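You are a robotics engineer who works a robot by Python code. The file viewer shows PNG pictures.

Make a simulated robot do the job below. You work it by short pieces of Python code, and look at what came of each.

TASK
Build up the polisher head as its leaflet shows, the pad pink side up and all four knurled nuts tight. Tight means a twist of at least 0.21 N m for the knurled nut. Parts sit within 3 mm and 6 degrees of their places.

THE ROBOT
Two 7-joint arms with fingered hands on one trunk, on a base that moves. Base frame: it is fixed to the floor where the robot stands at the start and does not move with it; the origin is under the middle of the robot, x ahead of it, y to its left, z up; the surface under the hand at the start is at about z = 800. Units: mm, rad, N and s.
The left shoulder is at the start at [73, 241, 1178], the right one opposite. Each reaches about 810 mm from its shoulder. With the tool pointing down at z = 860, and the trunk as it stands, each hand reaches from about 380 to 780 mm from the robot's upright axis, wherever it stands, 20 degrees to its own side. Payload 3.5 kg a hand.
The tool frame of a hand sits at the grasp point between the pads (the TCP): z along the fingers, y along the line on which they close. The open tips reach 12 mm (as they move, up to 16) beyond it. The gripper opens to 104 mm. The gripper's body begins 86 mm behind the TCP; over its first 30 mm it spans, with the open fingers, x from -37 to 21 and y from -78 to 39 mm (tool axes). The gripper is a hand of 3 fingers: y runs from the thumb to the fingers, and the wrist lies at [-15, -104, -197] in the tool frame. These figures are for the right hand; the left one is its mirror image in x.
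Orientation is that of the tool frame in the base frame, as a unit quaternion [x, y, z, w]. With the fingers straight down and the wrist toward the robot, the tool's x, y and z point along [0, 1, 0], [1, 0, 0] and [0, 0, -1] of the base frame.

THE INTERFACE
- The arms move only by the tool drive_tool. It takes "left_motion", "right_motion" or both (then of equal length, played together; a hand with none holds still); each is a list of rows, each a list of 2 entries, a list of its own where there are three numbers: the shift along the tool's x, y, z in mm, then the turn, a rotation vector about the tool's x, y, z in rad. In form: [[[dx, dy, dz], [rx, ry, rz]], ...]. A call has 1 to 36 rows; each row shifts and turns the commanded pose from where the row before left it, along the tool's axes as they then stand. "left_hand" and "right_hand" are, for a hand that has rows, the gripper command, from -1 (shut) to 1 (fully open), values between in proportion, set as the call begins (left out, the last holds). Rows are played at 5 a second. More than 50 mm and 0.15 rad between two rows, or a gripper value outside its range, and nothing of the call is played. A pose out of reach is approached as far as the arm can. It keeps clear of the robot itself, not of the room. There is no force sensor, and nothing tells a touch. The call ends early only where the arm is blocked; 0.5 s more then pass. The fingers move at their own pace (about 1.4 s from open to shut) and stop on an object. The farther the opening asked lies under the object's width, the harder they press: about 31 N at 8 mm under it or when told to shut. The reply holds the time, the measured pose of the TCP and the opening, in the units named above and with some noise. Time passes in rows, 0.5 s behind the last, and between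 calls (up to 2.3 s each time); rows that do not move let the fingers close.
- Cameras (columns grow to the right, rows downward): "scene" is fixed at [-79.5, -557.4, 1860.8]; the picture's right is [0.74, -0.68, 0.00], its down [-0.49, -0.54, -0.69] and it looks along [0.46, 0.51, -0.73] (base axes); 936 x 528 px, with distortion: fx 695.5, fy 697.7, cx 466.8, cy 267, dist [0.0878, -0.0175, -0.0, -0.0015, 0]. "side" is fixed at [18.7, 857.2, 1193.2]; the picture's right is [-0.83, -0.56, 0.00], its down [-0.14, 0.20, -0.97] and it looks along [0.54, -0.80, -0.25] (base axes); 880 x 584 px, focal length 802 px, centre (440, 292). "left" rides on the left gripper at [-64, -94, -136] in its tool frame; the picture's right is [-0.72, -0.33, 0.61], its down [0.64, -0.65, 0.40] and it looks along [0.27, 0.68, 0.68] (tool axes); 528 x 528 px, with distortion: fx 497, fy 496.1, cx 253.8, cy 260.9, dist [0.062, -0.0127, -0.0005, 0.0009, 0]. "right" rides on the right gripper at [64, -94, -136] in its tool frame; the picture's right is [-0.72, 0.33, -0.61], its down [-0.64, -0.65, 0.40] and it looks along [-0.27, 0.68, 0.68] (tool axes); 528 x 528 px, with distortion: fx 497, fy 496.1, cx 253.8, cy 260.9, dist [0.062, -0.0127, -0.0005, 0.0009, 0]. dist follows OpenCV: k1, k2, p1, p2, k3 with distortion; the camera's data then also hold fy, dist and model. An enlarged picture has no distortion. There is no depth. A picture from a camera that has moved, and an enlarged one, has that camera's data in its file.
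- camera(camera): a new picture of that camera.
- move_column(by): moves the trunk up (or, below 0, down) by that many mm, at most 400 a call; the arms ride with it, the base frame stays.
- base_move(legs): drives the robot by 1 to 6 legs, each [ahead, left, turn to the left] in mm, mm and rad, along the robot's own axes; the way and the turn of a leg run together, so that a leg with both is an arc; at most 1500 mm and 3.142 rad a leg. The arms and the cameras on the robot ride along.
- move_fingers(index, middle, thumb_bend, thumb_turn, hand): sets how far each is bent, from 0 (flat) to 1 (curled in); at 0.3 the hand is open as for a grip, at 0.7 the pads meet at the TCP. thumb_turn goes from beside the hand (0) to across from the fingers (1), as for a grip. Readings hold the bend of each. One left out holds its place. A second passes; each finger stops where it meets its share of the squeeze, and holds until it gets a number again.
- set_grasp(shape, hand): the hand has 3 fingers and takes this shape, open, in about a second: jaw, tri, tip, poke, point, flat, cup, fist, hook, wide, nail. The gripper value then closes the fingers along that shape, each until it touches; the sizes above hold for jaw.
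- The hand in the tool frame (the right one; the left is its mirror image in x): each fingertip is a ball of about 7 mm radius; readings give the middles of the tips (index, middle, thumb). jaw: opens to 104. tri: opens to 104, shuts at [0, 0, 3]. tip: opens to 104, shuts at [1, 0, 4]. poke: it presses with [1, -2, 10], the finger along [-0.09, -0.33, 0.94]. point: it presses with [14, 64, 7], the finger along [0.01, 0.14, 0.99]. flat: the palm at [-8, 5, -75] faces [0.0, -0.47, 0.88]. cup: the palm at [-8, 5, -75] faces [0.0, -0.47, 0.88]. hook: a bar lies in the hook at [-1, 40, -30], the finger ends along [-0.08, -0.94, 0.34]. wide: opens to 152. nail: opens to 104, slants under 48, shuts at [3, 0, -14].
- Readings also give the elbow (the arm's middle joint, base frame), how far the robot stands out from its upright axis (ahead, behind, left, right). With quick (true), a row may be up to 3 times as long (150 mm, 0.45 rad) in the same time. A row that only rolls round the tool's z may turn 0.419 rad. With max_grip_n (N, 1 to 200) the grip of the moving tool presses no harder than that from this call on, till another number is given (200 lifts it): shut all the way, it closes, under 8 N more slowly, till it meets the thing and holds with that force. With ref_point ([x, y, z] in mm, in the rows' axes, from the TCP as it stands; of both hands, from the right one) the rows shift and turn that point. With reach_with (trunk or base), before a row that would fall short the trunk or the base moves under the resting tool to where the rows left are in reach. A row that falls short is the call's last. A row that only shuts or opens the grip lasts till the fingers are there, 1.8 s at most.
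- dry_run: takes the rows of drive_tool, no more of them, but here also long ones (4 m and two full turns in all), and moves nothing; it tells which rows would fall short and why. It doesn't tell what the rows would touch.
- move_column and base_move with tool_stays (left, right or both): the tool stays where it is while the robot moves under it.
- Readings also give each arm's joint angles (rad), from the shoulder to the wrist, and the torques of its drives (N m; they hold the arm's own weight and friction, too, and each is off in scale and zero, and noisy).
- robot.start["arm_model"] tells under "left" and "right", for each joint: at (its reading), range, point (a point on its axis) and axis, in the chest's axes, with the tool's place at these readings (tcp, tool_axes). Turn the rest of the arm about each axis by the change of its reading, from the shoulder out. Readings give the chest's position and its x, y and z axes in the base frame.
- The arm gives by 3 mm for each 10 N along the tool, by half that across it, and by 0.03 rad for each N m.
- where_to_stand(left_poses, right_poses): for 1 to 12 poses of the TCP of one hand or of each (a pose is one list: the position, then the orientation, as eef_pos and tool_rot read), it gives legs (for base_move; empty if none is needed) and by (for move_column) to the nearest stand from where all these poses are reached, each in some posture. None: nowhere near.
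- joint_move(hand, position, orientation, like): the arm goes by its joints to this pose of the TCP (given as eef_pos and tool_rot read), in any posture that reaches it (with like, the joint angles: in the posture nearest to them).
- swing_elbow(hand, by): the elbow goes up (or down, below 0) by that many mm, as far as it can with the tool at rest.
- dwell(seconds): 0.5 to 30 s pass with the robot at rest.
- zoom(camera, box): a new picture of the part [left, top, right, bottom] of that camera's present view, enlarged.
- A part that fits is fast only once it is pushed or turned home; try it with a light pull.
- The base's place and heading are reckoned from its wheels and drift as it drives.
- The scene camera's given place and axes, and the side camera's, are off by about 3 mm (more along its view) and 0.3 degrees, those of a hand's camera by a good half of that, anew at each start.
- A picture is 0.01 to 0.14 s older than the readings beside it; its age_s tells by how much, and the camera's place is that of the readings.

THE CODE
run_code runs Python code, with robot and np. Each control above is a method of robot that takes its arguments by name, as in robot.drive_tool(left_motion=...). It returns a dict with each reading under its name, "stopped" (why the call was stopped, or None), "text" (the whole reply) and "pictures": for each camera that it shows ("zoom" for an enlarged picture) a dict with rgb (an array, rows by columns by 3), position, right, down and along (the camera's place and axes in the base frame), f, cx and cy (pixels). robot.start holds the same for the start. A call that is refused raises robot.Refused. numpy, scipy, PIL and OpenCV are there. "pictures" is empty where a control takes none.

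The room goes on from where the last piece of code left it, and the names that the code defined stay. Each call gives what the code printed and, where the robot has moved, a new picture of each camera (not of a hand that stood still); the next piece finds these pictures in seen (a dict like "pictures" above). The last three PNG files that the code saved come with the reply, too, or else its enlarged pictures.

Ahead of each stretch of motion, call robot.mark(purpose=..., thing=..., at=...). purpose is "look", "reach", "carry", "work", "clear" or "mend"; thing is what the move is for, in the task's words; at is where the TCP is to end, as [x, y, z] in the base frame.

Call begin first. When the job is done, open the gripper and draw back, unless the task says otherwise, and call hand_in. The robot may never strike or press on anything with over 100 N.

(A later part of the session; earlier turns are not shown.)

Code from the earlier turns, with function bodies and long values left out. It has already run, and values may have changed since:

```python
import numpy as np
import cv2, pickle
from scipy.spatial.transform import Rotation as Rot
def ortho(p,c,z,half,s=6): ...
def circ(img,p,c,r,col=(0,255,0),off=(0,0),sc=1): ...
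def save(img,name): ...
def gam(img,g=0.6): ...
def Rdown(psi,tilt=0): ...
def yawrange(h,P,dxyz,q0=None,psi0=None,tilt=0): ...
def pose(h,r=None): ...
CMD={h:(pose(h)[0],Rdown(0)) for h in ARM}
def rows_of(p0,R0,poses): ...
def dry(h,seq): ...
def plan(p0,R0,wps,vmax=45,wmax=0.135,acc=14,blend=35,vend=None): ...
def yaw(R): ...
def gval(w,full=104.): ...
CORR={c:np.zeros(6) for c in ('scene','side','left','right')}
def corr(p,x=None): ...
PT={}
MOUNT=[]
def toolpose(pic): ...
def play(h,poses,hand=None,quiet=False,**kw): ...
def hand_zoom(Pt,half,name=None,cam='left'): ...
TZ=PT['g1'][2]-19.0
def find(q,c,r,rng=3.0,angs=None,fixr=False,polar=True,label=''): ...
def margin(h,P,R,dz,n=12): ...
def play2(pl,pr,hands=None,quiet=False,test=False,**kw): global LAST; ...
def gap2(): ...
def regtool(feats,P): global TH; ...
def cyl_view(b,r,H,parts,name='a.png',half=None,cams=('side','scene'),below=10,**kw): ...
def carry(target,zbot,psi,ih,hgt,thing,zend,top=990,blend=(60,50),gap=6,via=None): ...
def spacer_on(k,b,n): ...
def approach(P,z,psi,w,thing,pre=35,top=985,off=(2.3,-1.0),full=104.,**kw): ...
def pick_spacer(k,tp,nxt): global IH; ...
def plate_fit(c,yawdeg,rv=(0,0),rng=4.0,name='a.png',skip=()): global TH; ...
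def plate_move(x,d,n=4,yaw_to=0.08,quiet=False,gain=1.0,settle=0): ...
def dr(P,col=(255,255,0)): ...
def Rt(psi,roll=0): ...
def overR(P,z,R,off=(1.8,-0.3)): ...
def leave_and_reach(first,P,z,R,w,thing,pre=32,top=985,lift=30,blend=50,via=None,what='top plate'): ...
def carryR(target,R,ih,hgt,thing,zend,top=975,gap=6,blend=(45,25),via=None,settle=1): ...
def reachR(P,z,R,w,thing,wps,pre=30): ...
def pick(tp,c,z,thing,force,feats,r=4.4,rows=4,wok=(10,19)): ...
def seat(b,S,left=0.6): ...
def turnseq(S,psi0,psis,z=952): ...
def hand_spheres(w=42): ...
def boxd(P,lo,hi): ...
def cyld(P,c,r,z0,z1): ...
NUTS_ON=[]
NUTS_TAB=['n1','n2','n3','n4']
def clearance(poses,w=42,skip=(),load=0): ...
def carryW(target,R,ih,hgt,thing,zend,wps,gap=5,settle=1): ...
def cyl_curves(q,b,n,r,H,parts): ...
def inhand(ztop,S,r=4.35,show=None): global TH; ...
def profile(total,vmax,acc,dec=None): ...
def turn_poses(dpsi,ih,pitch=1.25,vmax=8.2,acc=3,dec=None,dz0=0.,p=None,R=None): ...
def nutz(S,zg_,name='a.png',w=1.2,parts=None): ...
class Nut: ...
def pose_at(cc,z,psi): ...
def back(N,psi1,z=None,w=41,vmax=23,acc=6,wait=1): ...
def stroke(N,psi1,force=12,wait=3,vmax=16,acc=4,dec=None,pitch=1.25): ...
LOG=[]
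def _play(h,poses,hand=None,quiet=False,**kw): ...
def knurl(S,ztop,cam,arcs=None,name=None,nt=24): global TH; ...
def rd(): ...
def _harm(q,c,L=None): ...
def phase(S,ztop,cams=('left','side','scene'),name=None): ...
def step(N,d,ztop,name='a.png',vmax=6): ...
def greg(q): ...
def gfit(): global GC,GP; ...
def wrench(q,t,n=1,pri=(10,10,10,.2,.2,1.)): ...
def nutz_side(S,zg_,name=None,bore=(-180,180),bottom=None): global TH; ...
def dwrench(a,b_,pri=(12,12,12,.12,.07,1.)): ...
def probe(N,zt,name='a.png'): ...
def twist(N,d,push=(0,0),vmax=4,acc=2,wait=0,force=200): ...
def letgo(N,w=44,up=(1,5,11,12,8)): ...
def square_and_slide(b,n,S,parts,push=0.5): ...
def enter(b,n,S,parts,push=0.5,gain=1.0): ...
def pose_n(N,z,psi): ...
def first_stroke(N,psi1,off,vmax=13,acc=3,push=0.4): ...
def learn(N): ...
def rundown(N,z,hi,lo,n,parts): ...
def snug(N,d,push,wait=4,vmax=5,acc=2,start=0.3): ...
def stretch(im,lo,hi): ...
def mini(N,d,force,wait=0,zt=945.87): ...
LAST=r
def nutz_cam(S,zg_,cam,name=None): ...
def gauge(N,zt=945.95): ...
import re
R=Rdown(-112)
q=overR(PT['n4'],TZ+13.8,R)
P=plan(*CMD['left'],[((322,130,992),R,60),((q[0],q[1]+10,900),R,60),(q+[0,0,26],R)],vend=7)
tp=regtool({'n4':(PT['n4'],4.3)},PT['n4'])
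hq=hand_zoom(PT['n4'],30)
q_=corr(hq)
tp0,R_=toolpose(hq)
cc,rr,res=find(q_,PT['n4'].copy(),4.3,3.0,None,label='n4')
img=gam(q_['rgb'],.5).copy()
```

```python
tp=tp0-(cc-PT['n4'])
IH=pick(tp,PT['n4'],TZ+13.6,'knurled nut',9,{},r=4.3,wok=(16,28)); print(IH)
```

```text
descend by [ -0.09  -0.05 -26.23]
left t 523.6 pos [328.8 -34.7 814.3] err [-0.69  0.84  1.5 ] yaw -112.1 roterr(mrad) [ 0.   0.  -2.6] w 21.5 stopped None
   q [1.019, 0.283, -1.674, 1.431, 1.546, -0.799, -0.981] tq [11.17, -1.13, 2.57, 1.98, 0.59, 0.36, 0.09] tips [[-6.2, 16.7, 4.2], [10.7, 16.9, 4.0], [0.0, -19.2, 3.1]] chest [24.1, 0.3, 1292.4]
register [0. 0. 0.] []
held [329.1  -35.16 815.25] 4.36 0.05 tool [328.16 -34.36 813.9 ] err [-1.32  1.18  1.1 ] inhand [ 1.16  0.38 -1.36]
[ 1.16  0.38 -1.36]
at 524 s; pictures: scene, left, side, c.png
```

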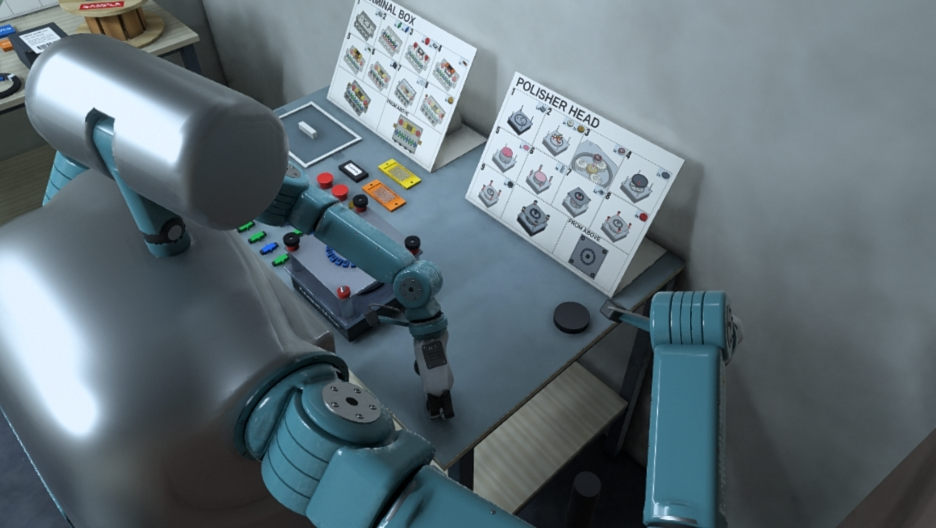

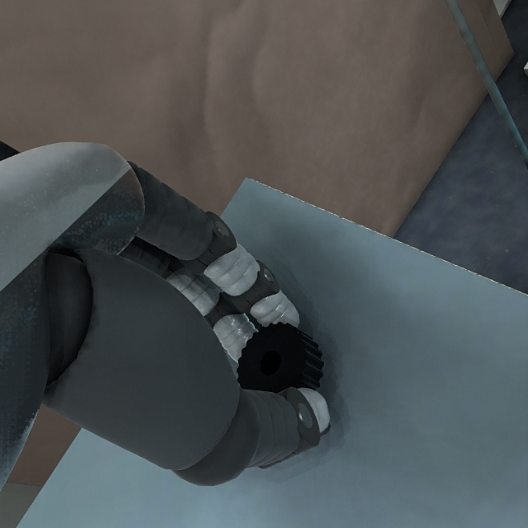

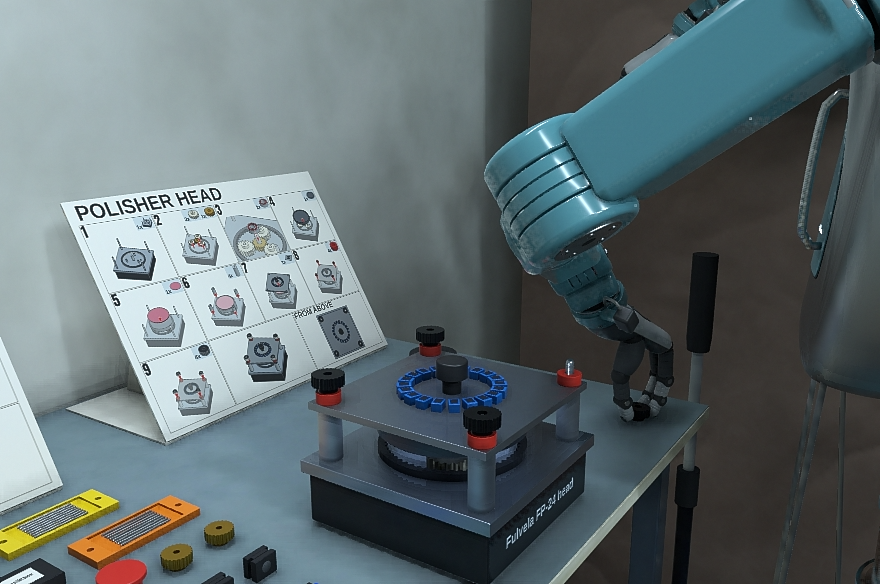

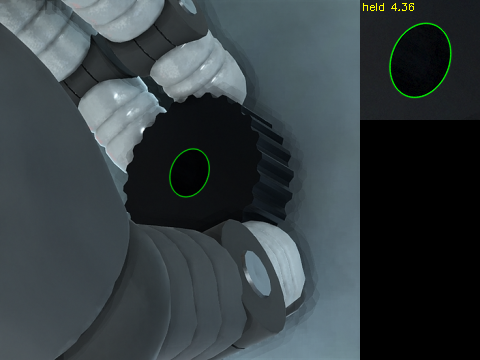

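```python
NUTS_TAB.clear(); p,R0=CMD['left']; R=Rdown(-166)
ctop=carryW(PT['sNR'],R,np.array([1.5,0.4,-1.7]),16,'knurled nut',947.5,[(p+[0,0,70],Rdown(-116),50),((322,110,985),Rdown(-150),60)],gap=5)
b,n=cyl_view(ctop-[0,0,16],9.0,16,[{'bore':(-180,180)},{'bore':(-180,180)}],'a.png',w=2.5,half=24,tsig=0.01); print(b-PT['sNR'])
```

```text
13 [('sNR', (5.0, [319.0, 194.0, 963.0])), ('top', (28.2, [319.0, 194.0, 963.0])), ('ring', (45.2, [319.0, 194.0, 963.0])), ('knob', (69.3, [319.0, 194.0, 963.0]))]
left t 526.5 pos [317.4 191.9 963.2] err [-1.71 -1.8   0.54] yaw -166.2 roterr(mrad) [ 4.7 -3.7 -3.4] w 20.9 stopped None
   q [1.321, 0.773, -1.583, 1.827, 1.906, -1.588, -1.869] tq [11.39, 0.4, 2.82, 0.86, 0.74, -0.06, 0.12] tips [[-6.2, 16.7, 4.2], [10.7, 15.5, 4.4], [0.2, -18.7, 3.2]] chest [24.2, 0.3, 1291.4]
bottom [318.81 191.64 949.57] tilt deg [-1.3  0.1] res 0.02
[-0.27 -0.51  6.22]
at 527 s; pictures: scene, left, side, a.png
```

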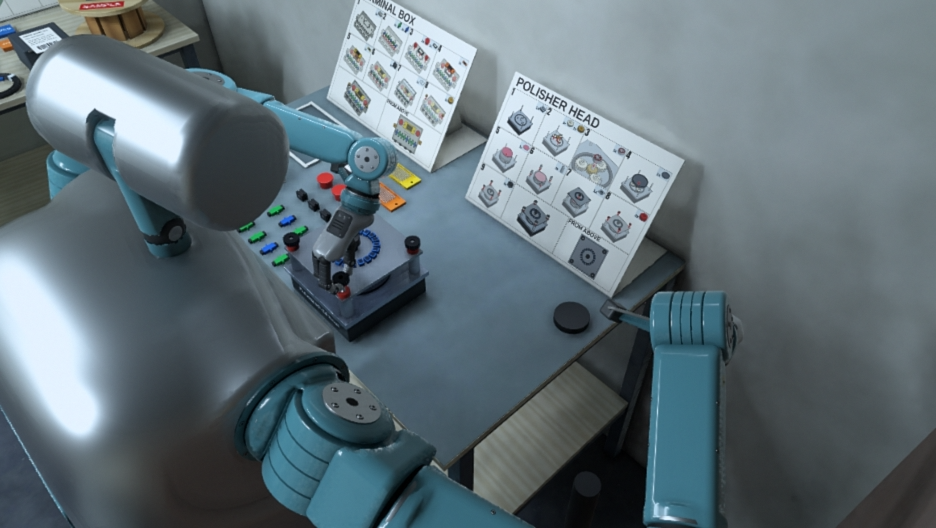

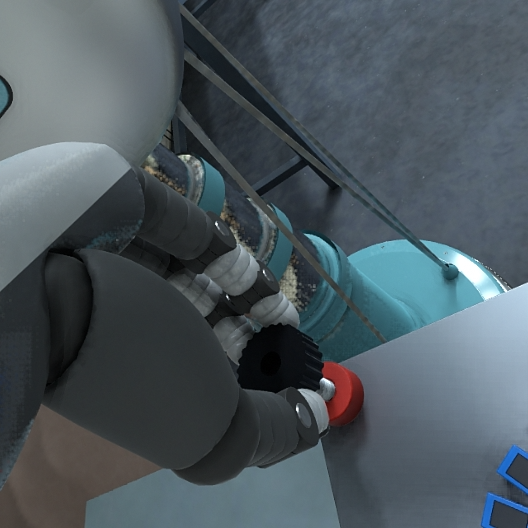

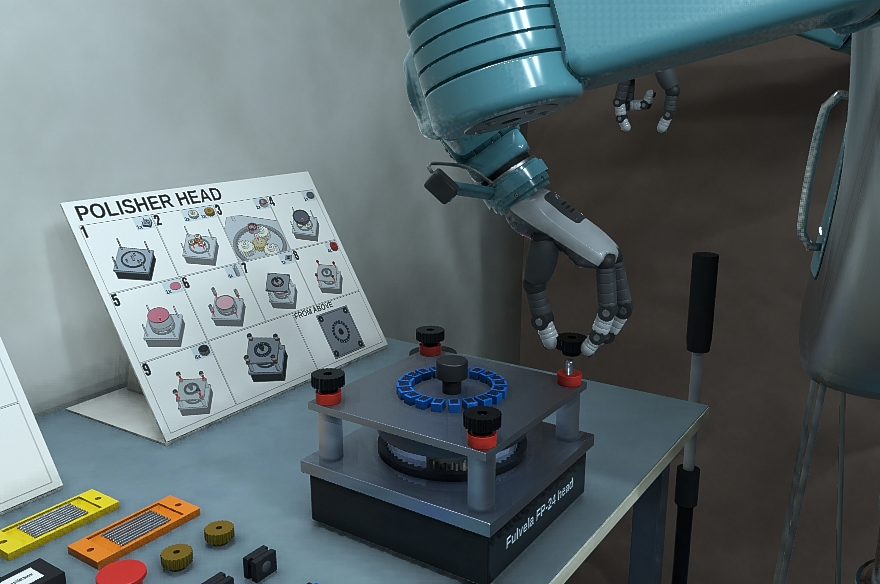

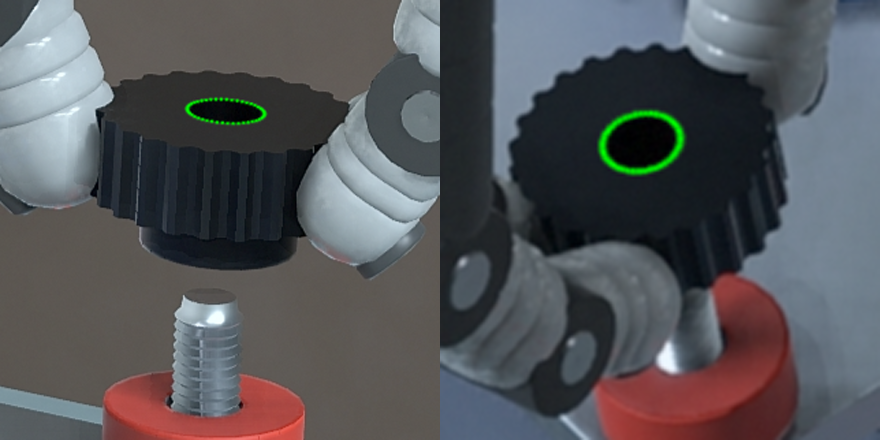

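```python
P4=[{'bore':(-180,180),'bottom':(-80,85),'side':(0.6,2.5)},{'bore':(-180,180)}]
for k in range(2):
    b,n=cyl_view(b,9.0,16,P4,'a.png',w=1.4,half=24); print(b-PT['sNR'],np.degrees(n[:2]))
p,R=CMD['left']
print(dry('left',[(p+[0,0,-16],Rdown(-166+x)) for x in profile(-284+166,13,3)])['text'][:400])
```

```text
bottom [318.93 191.66 949.61] tilt deg [-1.7  0. ] res 0.02
[-0.16 -0.49  6.26] [-1.7  0. ]
bottom [318.91 191.66 949.6 ] tilt deg [-1.6 -0. ] res 0.02
[-0.17 -0.49  6.25] [-1.62 -0.02]
every row is in reach
left fingertips at the last pose, as now bent (base frame): [[328.0, 209.0, 944.0], [311.0, 212.0, 944.0], [313.0, 175.0, 944.0]]
at 527 s; pictures: scene, side, a.png
```

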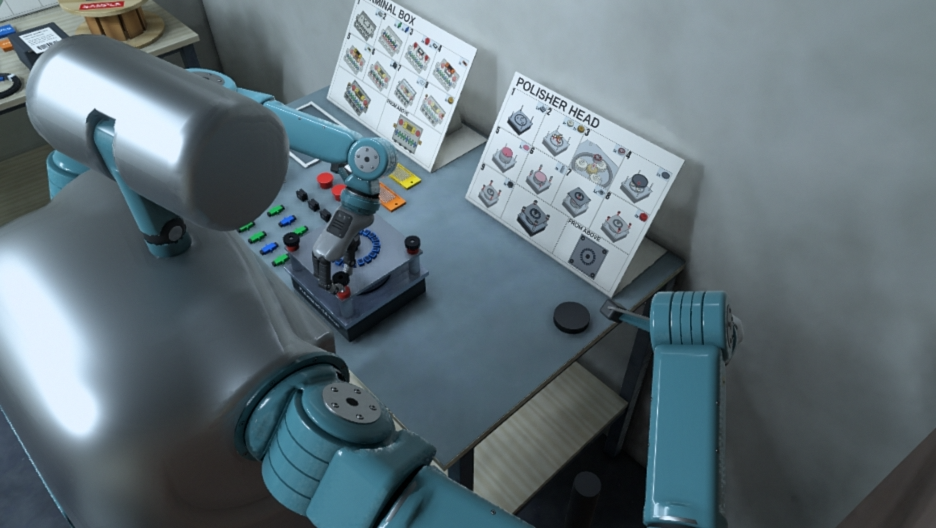

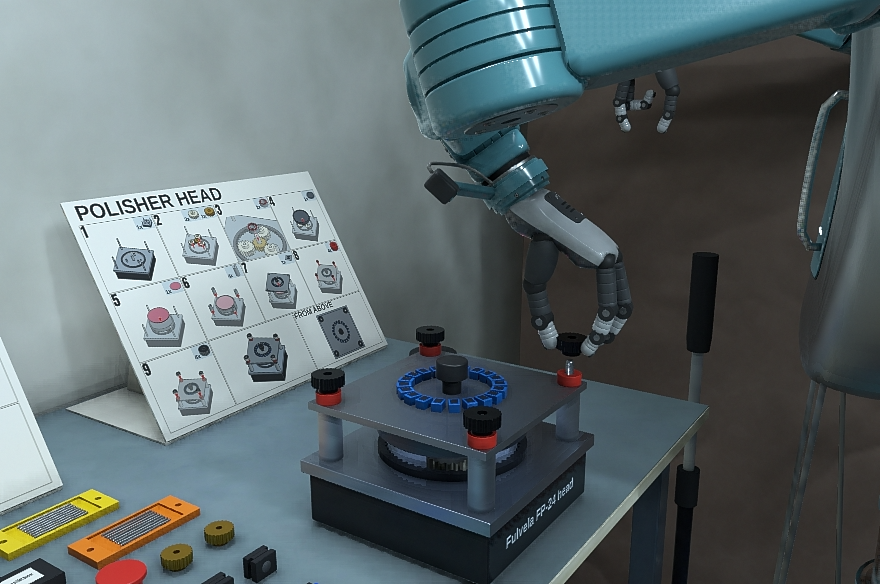

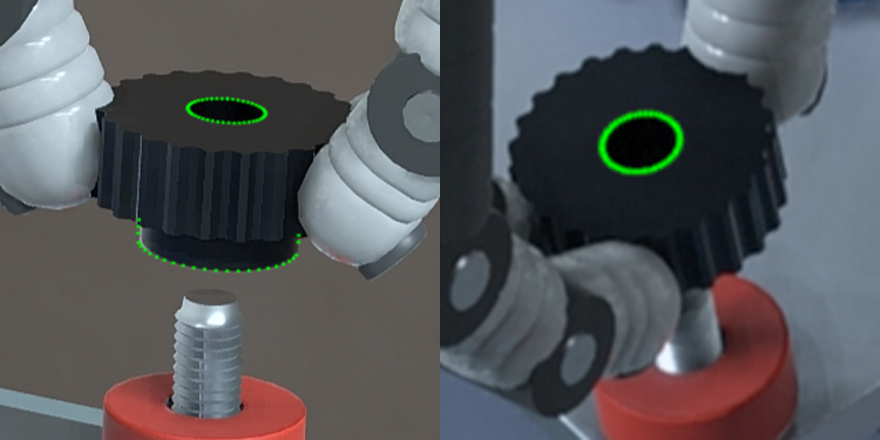

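```python
b4,n4_=enter(b,n,PT['sNR'],P4)
p,R=pose('left'); print('in hand',R.T@(b4+n4_*16-p))
```

```text
left t 528.3 pos [319.4 194.2 949.9] err [-0.25  0.01  3.41] yaw -166.2 roterr(mrad) [ 6.  -4.7 -3.4] w 19.5 stopped None
   q [1.3, 0.749, -1.609, 1.765, 1.906, -1.58, -1.911] tq [11.24, 0.56, 2.63, 0.87, 0.48, 0.09, 0.06] tips [[-6.0, 14.6, 3.3], [10.7, 13.8, 2.1], [0.0, -16.0, 2.7]] chest [23.7, -0.7, 1292.3]
bottom [319.42 192.09 933.93] tilt deg [ 0.  -0.1] res 0.04
on thread [ 0.33 -0.06 -9.43] gap 3.726858644978165
   on the nut (tool axes): F [ 0.5 -0.5  1. ] M [ 0.03 -0.01  0.  ] +- 0.05  r [ 0.01 -0.11 -0.03 -0.02 -0.2   0.19 -0.03]
in hand [ 2.08  0.49 -0.04]
at 528 s; pictures: scene, left, side, a.png
```

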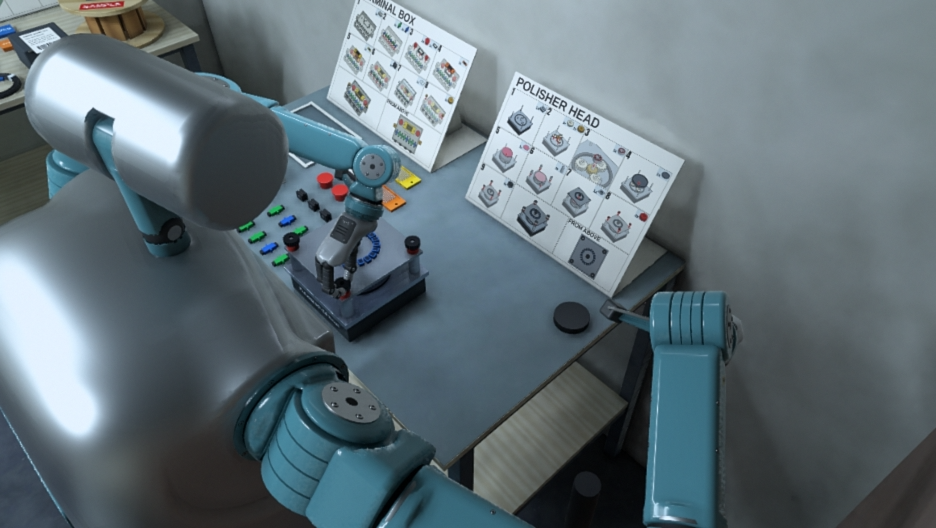

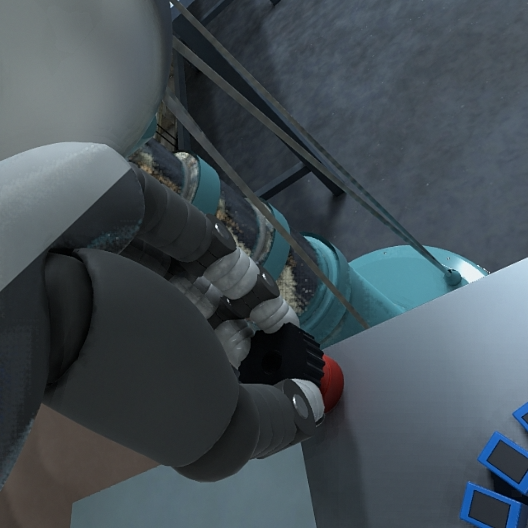

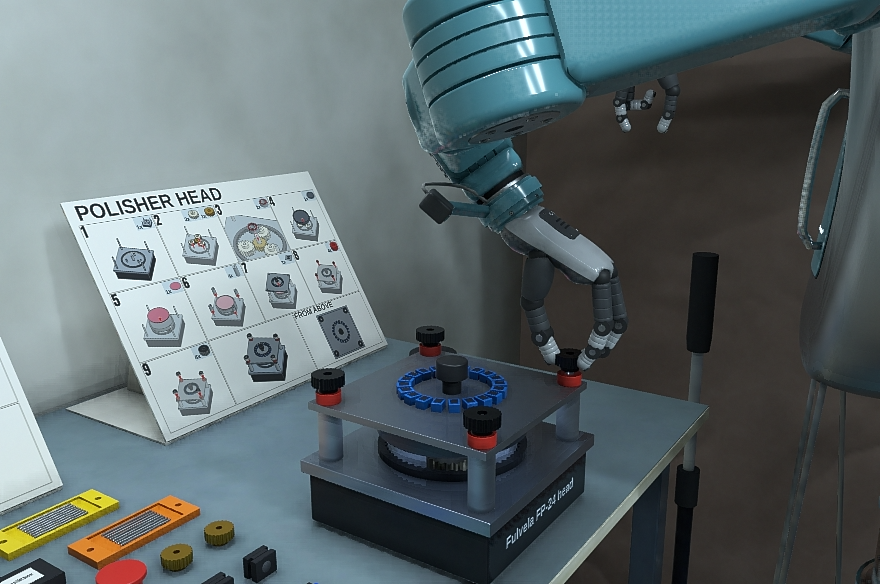

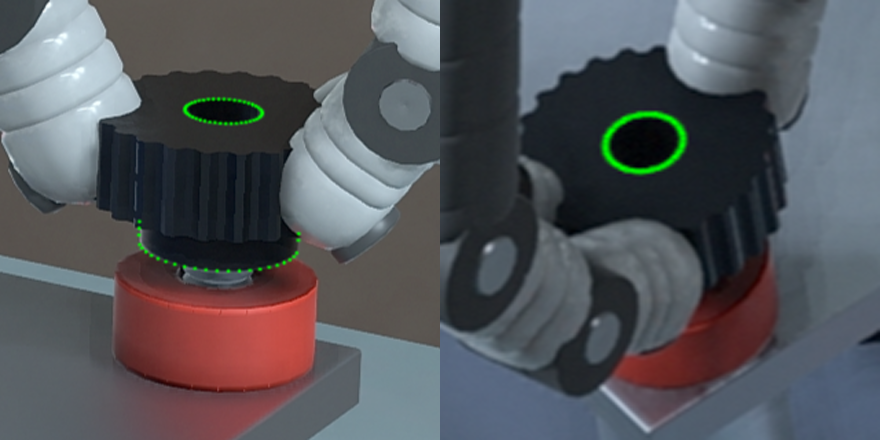

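```python
N4=N=Nut(); N.S=PT['sNR']; N.psi=-166.
first_stroke(N,-284,(2.0,0.5),push=0.0)
wrench(LAST['left_joint angles'],LAST['left_joint torques'],pri=(12,12,12,.12,.07,1.))
z=933.95-1.25*118/360; print('expected',z-930.2); nutz_cam(N.S,z,'side','a.png'); nutz_cam(N.S,z,'scene','b.png')
```

```text
err now [-0.57  0.02  0.  ]
left t 531.4 pos [319.8 191.7 947.8] err [-1.79  0.53  1.72] yaw 75.9 roterr(mrad) [ 7.9 -1.  -2.4] w 19.6 stopped None
   q [1.827, 0.265, -2.327, 2.213, 1.36, -1.55, -3.009] tq [10.36, -0.5, 1.56, -0.14, -0.08, -0.06, 0.02] tips [[-6.2, 14.7, 4.0], [10.7, 13.8, 2.1], [0.0, -16.0, 2.7]] chest [24.1, 0.5, 1289.1]
   on the nut (tool axes): F [-0.5 -1.1  2.2] M [-0.04  0.03  0.05] +- 0.05  r [-1.51 -0.01  0.52 -0.58 -0.15  0.38 -0.07]
expected 3.3402777777778283
side gap 3.374 lat [0.22 0.1 ] res 0.13
scene gap 3.464 lat [ 0.35 -0.19] res 0.29
at 531 s; pictures: scene, left, side, a.png, b.png
```

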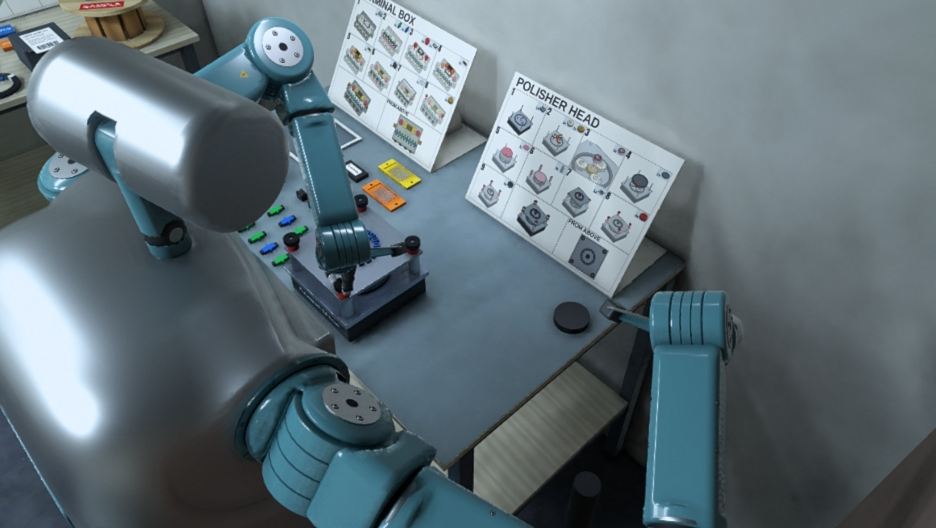

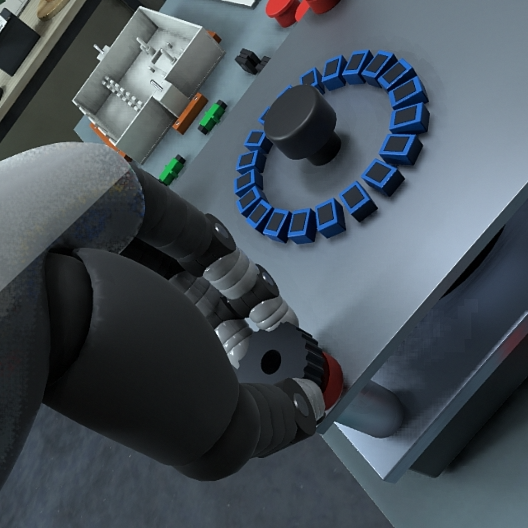

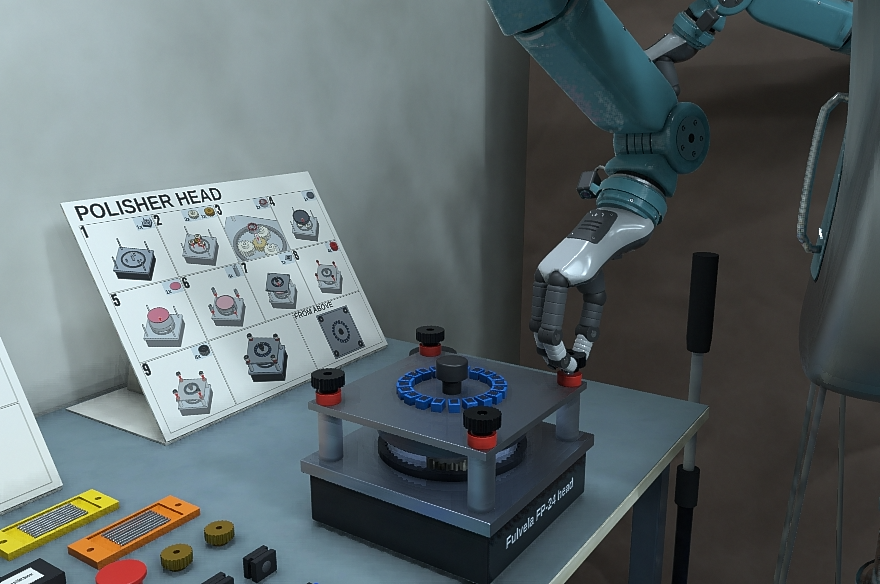

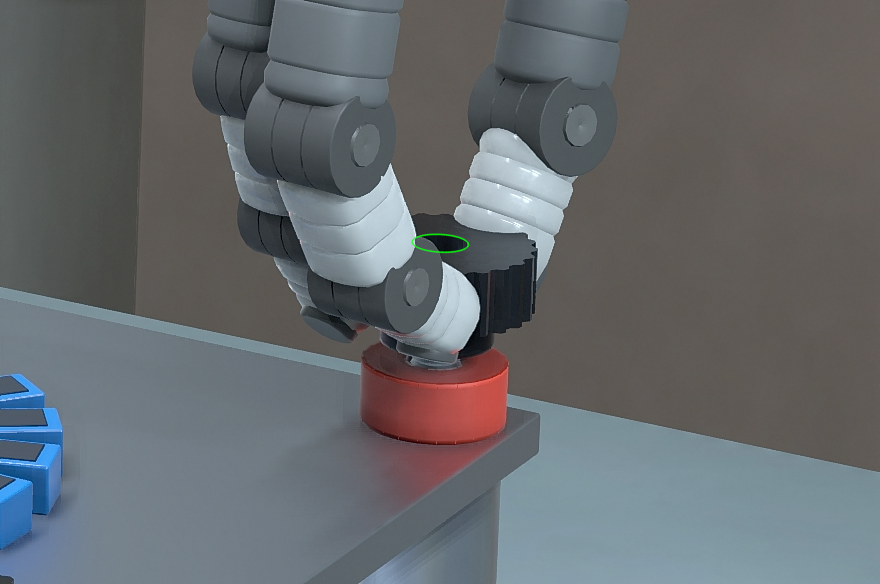

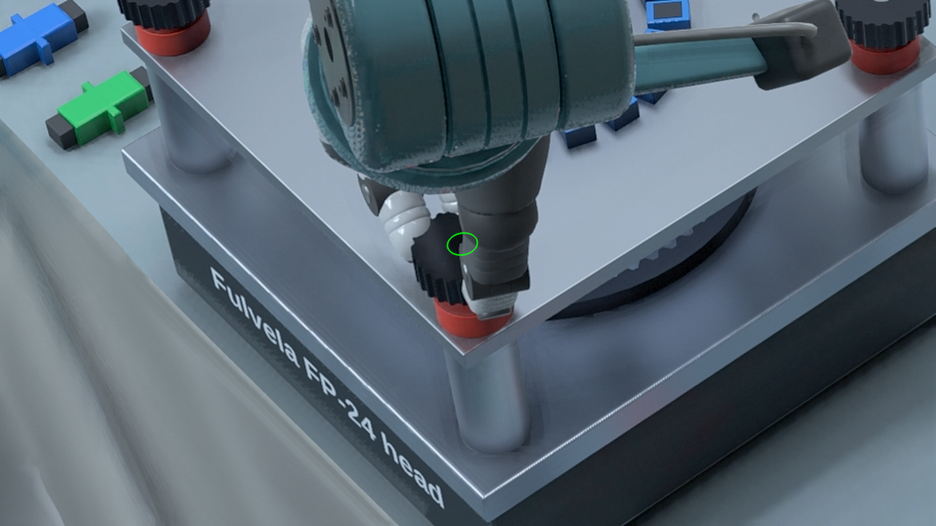

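```python
ims=[]
for r in LOG[-14:]:
    if 'pictures' in r and 'left' in r['pictures']:
        ps=yaw(pose('left',r)[1])
        if abs(ps)>125:
            p=dict(r['pictures']['left']); im=ortho(p,np.array([0,300.,0]),0,700,0.3).copy()
            cv2.circle(im,(int((700+300)*.3),int(700*.3)),int(250*.3),(255,0,0),1); cv2.circle(im,(int((700+50)*.3),int(700*.3)),int(250*.3),(0,255,0),1)
            cv2.putText(im,'%s %.0f'%(r['clock'],ps),(5,15),0,.5,(255,255,0)); ims.append(gam(im,.7))
print(len(ims)); ims=ims[:1]+ims[-5:]
save(np.vstack([np.hstack(ims[:3]),np.hstack(ims[3:6])]),'a.png')
```

```text
0
Traceback (most recent call last):
  File "code192", line 10, in <module>
    save(np.vstack([np.hstack(ims[:3]),np.hstack(ims[3:6])]),'a.png')
                    ~~~~~~~~~^^^^^^^^^
ValueError: need at least one array to concatenate
at 531 s; pictures: none, as the robot has not moved
```

```python
print(CMD['right'],pose('right'),CORR,len(MOUNT),MOUNT[-1])
```

```text
(array([ 468.8, -380.1, 1134.9]), array([[ 0.,  1.,  0.],
       [ 1.,  0.,  0.],
       [ 0.,  0., -1.]])) (array([ 468. , -379.2, 1134.2]), array([[-0.,  1.,  0.],
       [ 1.,  0., -0.],
       [-0.,  0., -1.]])) {'scene': array([-0.  , -0.01, -0.  , -0.27,  0.61,  2.78]), 'side': array([-0.  ,  0.  , -0.  ,  2.51,  0.08,  4.01]), 'left': array([ 0.  ,  0.  ,  0.  , -0.6 , -1.09,  1.8 ]), 'right': array([0., 0., 0., 0., 0., 0.])} 85 (array([ -64.06,  -93.98, -136.  ]), array([[-0.72, -0.33,  0.61],
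       [ 0.64, -0.65,  0.4 ],
       [ 0.27,  0.68,  0.68]]))
at 531 s; pictures: none, as the robot has not moved
```

```python
p,R=CMD['left']; N=N4
first=[(p,R),(p+[0,0,1],R)]
PL=first+plan(p+[0,0,1],R,[(p+[0,0,45],Rdown(-277),25),((385,300,1060),Rdown(-200),80),((440,420,1110),Rdown(-120))],acc=8,wmax=0.145)
pr,Rr=CMD['right']; PR=plan(pr,Rr,[((319,-58,1005),Rdown(85))],acc=5,vmax=26,wmax=0.1)
print(len(PL),len(PR)); PR=[CMD['right']]*(len(PL)-len(PR))+PR
print(play2(PL,PR,test=True)); print(clearance(PL[2:],w=42,skip=('sNR',)))
for a,b_ in list(zip(PL,PR))[::3]: print(a[0].round(),round(yaw(a[1])),b_[0].round(),round(yaw(b_[1])))
print(robot.where_to_stand(right_poses=[[*PT[s][:2],944,*Rot.from_matrix(Rdown(ps)).as_quat()] for s in('sNL','sFL','sFR','sNR') for ps in (80,0)])['text'])
```

```text
27 20
every row is in reach
left fingertips at the last pose, as now bent (base frame): [[426.0, 410.0, 1108.0], [442.0, 402.0, 1109.0], [447.0, 433.0, 1110.0]]
right fingertips at the last pose, as now bent (base frame): [[322.0, -29.0, 1000.0], [328.0, -61.0, 1051.0], [316.0, -86.0, 1002.0]]
[('top', (22.2, [322.0, 191.0, 955.0])), ('ring', (31.1, [322.0, 191.0, 955.0])), ('knob', (51.6, [322.0, 191.0, 955.0])), ('base', (77.2, [322.0, 191.0, 955.0]))]
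[322. 191. 946.] 76 [ 469. -380. 1135.] 0
[322. 191. 970.] 80 [ 469. -380. 1135.] 0
[ 333.  210. 1003.] 97 [ 469. -380. 1135.] 0
[ 353.  245. 1025.] 121 [ 458. -357. 1125.] 6
[ 373.  279. 1047.] 145 [ 432. -301. 1103.] 21
[ 392.  314. 1066.] 170 [ 403. -239. 1078.] 37
[ 408.  351. 1081.] -166 [ 375. -178. 1053.] 53
[ 425.  388. 1096.] -142 [ 346. -117. 1029.] 69
[ 437.  414. 1107.] -124 [ 324.  -70. 1010.] 82
legs: [[0.0, 0.0, 1.047]]
by: 0.0
at 531 s; pictures: scene, side
```

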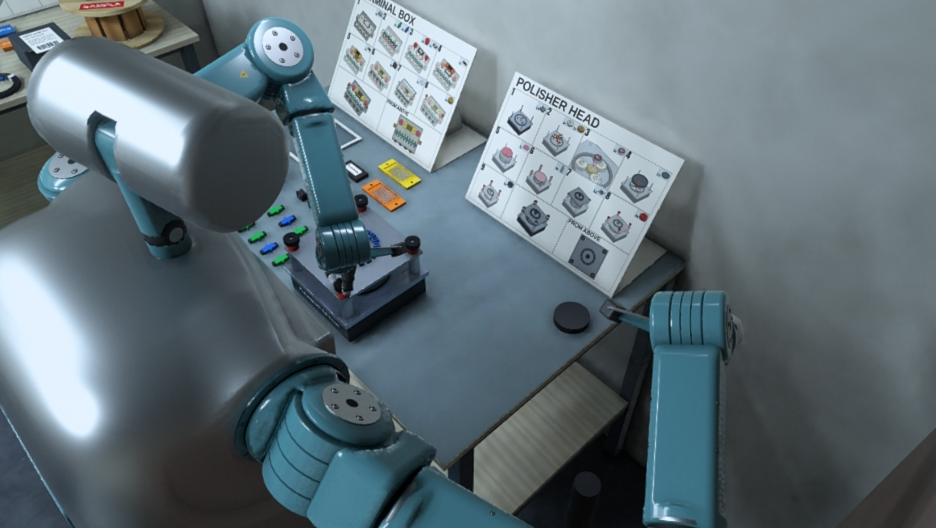

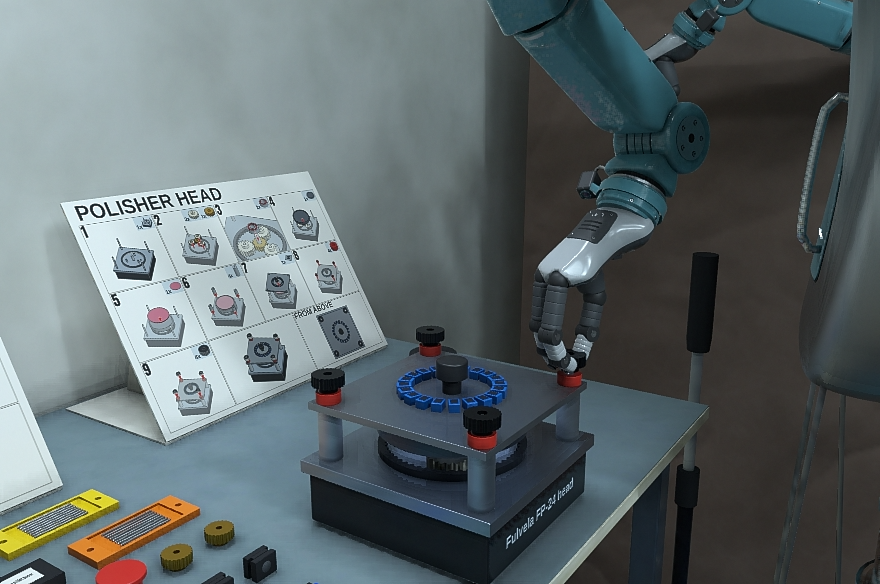

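```python
def relp(P,st):
    c,s=np.cos(st[2]),np.sin(st[2]); d=np.array(P[:2])-st[:2]; return np.array([c*d[0]+s*d[1],-s*d[0]+c*d[1],P[2]])
def scan(P,ps0,sg,step=12,n=24):
    seq=[(np.array(P)+[0,0,60],Rdown(ps0)),(np.array(P),Rdown(ps0))]+[(np.array(P),Rdown(ps0+sg*step*k)) for k in range(1,n+1)]
    r=robot.dry_run(right_motion=rows_of(*CMD['right'],seq)); return r
r=scan(relp(np.r_[PT['sNR'][:2],946],np.array([0,250,0.])),60,-1); print({k:v for k,v in r.items() if k!='pictures'})
for st in [(0,0,.7),(0,0,.87),(0,0,1.05),(0,250,0),(-60,0,.8),(-60,120,.6),(-80,100,.7)]:
    st=np.array(st); print(st,{s:(relp(PT[s],st)[:2].round().tolist(),yawrange('right',relp(np.r_[PT[s][:2],944],st),(0,0,0))) for s in('sNR','sFR','sNL','sFL')})
```

```text
{'stopped': None, 'text': "right hand would fall short: row 9, 10, 11, 12, 13, 14, 15, 16, 17, 18, 19, 20, 21, 22, 23 (row 9: the arm would meet the robot's body; short by 0.0 mm and 0.227 rad; another posture of the arm reaches the last pose; with reach_with the robot looks for a place from which the rows are in reach)\nright fingertips at the last pose, as now bent (base frame): [[300.0, -36.0, 941.0], [328.0, -54.0, 992.0], [338.0, -80.0, 943.0]]", 'right hand would fall short': "row 9, 10, 11, 12, 13, 14, 15, 16, 17, 18, 19, 20, 21, 22, 23 (row 9: the arm would meet the robot's body; short by 0.0 mm and 0.227 rad; another posture of the arm reaches the last pose; with reach_with the robot looks for a place from which the rows are in reach)", 'right fingertips at the last pose, as now bent (base frame)': [[300.0, -36.0, 941.0], [328.0, -54.0, 992.0], [338.0, -80.0, 943.0]]}
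[0.  0.  0.7] {'sNR': ([368.0, -59.0], [-50, 260]), 'sFR': ([490.0, -162.0], [-120, 200]), 'sNL': ([471.0, 64.0], [-60, 130]), 'sFL': ([593.0, -39.0], [-60, 80])}
[0.   0.   0.87] {'sNR': ([353.0, -120.0], [-60, 260]), 'sFR': ([456.0, -242.0], [-110, 210]), 'sNL': ([475.0, -17.0], [-110, 150]), 'sFL': ([578.0, -139.0], [-90, 90])}
[0.   0.   1.05] {'sNR': ([325.0, -181.0], [30, 280]), 'sFR': ([405.0, -320.0], [-110, 210]), 'sNL': ([464.0, -101.0], [-100, 210]), 'sFL': ([544.0, -240.0], [-130, 110])}
[  0 250   0] {'sNR': ([319.0, -58.0], [-50, 270]), 'sFR': ([479.0, -58.0], [-130, 160]), 'sNL': ([319.0, 102.0], [-40, 190]), 'sFL': ([479.0, 102.0], [-30, 120])}
[-60.    0.    0.8] {'sNR': ([402.0, -138.0], [-80, 240]), 'sFR': ([514.0, -253.0], [-140, 140]), 'sNL': ([516.0, -26.0], [-90, 120]), 'sFL': ([628.0, -141.0], [-60, 70])}
[-60.  120.    0.6] {'sNR': ([354.0, -155.0], [-70, 260]), 'sFR': ([486.0, -245.0], [-120, 200]), 'sNL': ([444.0, -22.0], [-100, 210]), 'sFL': ([576.0, -113.0], [-80, 90])}
[-80.  100.    0.7] {'sNR': ([365.0, -187.0], [-70, 250]), 'sFR': ([487.0, -290.0], [-130, 190]), 'sNL': ([467.0, -64.0], [-110, 200]), 'sFL': ([590.0, -167.0], [-90, 90])}
at 531 s; pictures: scene, side
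```

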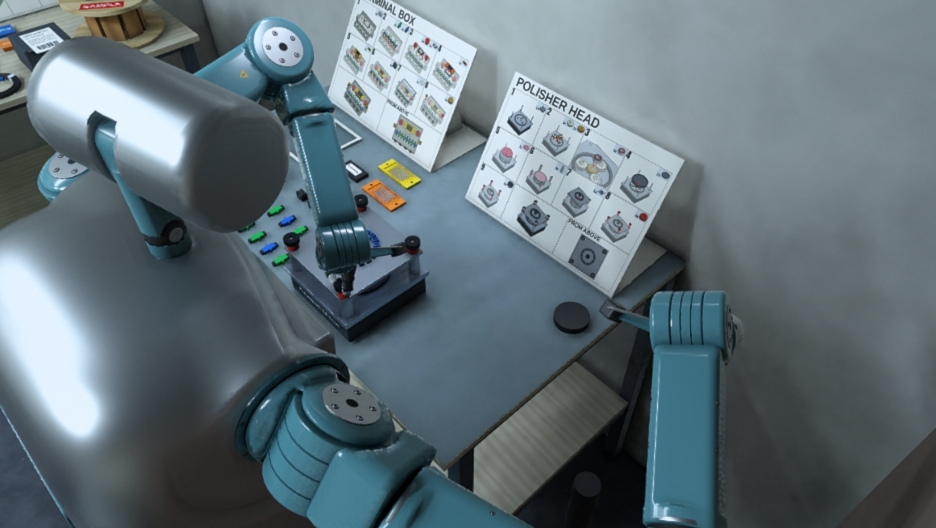

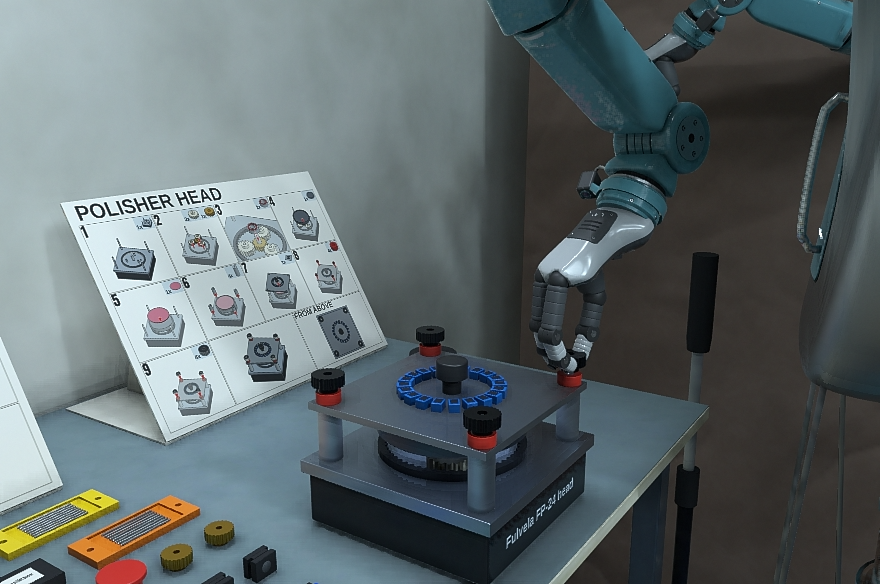

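```python
def lim(P,ps0,sg,step=10,n=28):
    t=scan(P,ps0,sg,step,n)['text']; m=re.search(r'fall short: row (\d+).*?\(row \d+: ([^;]*)',t)
    if not m: return ps0+sg*step*n,'all'
    return ps0+sg*step*(int(m.group(1))-3),m.group(2)[:32]
for st in [(0,0,.8),(0,0,.9),(-50,60,.8),(-60,120,.7)]:
    st=np.array(st); print(st)
    for s in ('sNR','sFL'):
        P=relp(np.r_[PT[s][:2],945],st); print('  ',s,P[:2].round(),lim(P,50,-1,n=20),lim(P,50,1,n=24))
```

```text
[0.  0.  0.8]
   sNR [360. -95.] (-70, 'joint 6, 7 at its end (1 is at t') (270, 'joint 7 at its end (1 is at the ')
   sFL [586. -98.] (-80, 'the arm is stretched') (90, 'the arm is stretched')
[0.  0.  0.9]
   sNR [ 349. -131.] (-70, 'joint 6, 7 at its end (1 is at t') (270, 'joint 7 at its end (1 is at the ')
   sFL [ 574. -156.] (-100, 'the arm is stretched') (100, 'the arm is stretched')
[-50.   60.    0.8]
   sNR [ 352. -173.] (-80, 'joint 6, 7 at its end (1 is at t') (270, 'joint 7 at its end (1 is at the ')
   sFL [ 578. -176.] (-100, 'the arm is stretched') (100, 'the arm is stretched')
[-60.  120.    0.7]
   sNR [ 336. -189.] (-70, 'joint 6, 7 at its end (1 is at t') (280, 'joint 3, 7 at its end (1 is at t')
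   sFL [ 562. -169.] (-110, 'the arm is stretched') (110, 'the arm is stretched')
at 531 s; pictures: scene, side
```

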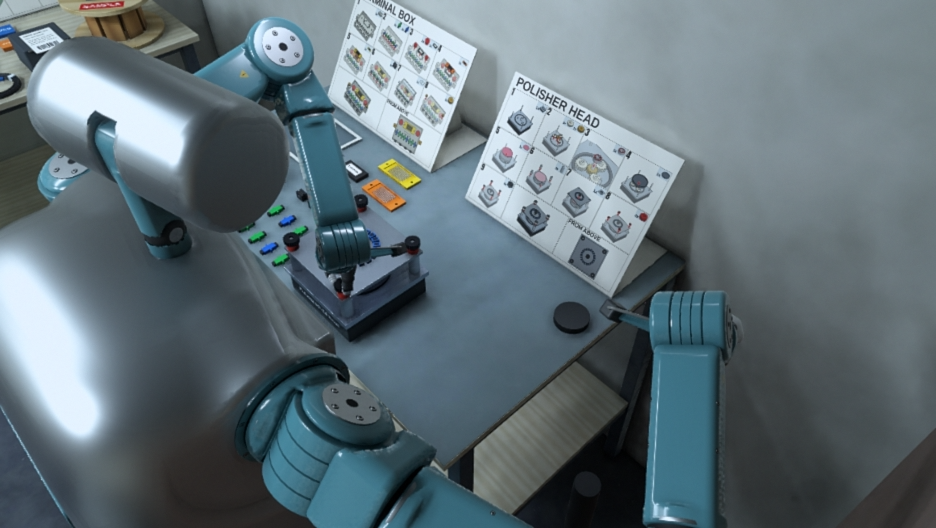

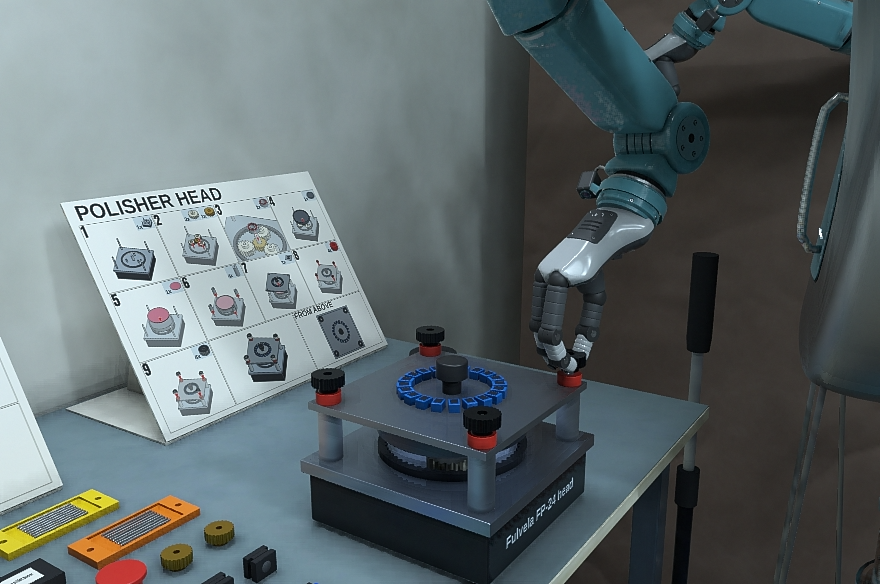

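```python
ST=np.array([0,0,.85]); hov=relp(np.r_[PT['sNR'][:2],1000],ST); print(hov)
p,R=CMD['left']
PL=[(p,R),(p+[0,0,1],R)]+plan(p+[0,0,1],R,[(p+[0,0,45],Rdown(-277),25),((375,320,1060),Rdown(-200),80),((390,465,1110),Rdown(-120))],acc=8,wmax=0.145)
pr,Rr=CMD['right']; PR=plan(pr,Rr,[(hov,Rdown(75))],acc=5,vmax=24,wmax=0.09); PR=[CMD['right']]*(len(PL)-len(PR))+PR
t=play2(PL,PR,test=True); print(t); assert 'short' not in t
robot.mark(purpose='reach',thing='knurled nut',at=hov.tolist()); LAST=robot.set_grasp(shape='jaw',hand='right')
robot.mark(purpose='clear',thing='knurled nut',at=PL[-1][0].tolist())
r=play2(PL,PR,hands=gval(42)); NUTS_ON.append('sNR')
nutz_cam(PT['sNR'],933.55,'side'); print(r['stands out'])
```

```text
[ 354.95 -112.91 1000.  ]
every row is in reach
left fingertips at the last pose, as now bent (base frame): [[376.0, 455.0, 1108.0], [391.0, 447.0, 1109.0], [397.0, 478.0, 1111.0]]
right fingertips at the last pose, as now bent (base frame): [[362.0, -84.0, 995.0], [363.0, -118.0, 1046.0], [346.0, -140.0, 997.0]]
left t 539.3 pos [ 388.3  465.1 1112.3] err [-1.7  0.1  2.3] yaw -120.0 roterr(mrad) [ 7.2 -4.  -0.3] w 42.6 stopped None
   q [2.094, 1.168, -2.194, 1.203, 2.351, -1.791, -2.1] tq [10.37, -4.34, 2.8, -0.69, 0.55, -0.16, 0.07] tips [[-6.7, 28.2, 4.3], [10.7, 27.7, 3.7], [0.0, -28.6, 2.6]] chest [24.6, -0.5, 1293.0]
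right t 539.3 pos [ 356.  -110.3  998.4] err [ 1.05  2.61 -1.6 ] yaw 75.1 roterr(mrad) [-6.2 -1.2  0.9] w 40.2 stopped None
   q [0.857, 0.869, -1.011, 2.204, 1.236, -1.145, -0.173] tq [7.0, 2.37, 6.48, 4.07, -0.02, 0.56, 0.08] tips [[6.6, 27.6, 4.3], [-11.2, 27.4, 4.5], [0.2, -27.9, 3.1]] chest [24.6, -0.5, 1293.0]
elbows [181.3, 508.4, 1338.4] [207.2, -453.9, 1149.8]
side gap 3.373 lat [0.17 0.08] res 0.11
[501.0, 240.0, 609.0, 527.0]
at 539 s; pictures: scene, right, left, side, 1958_zoom.png
```

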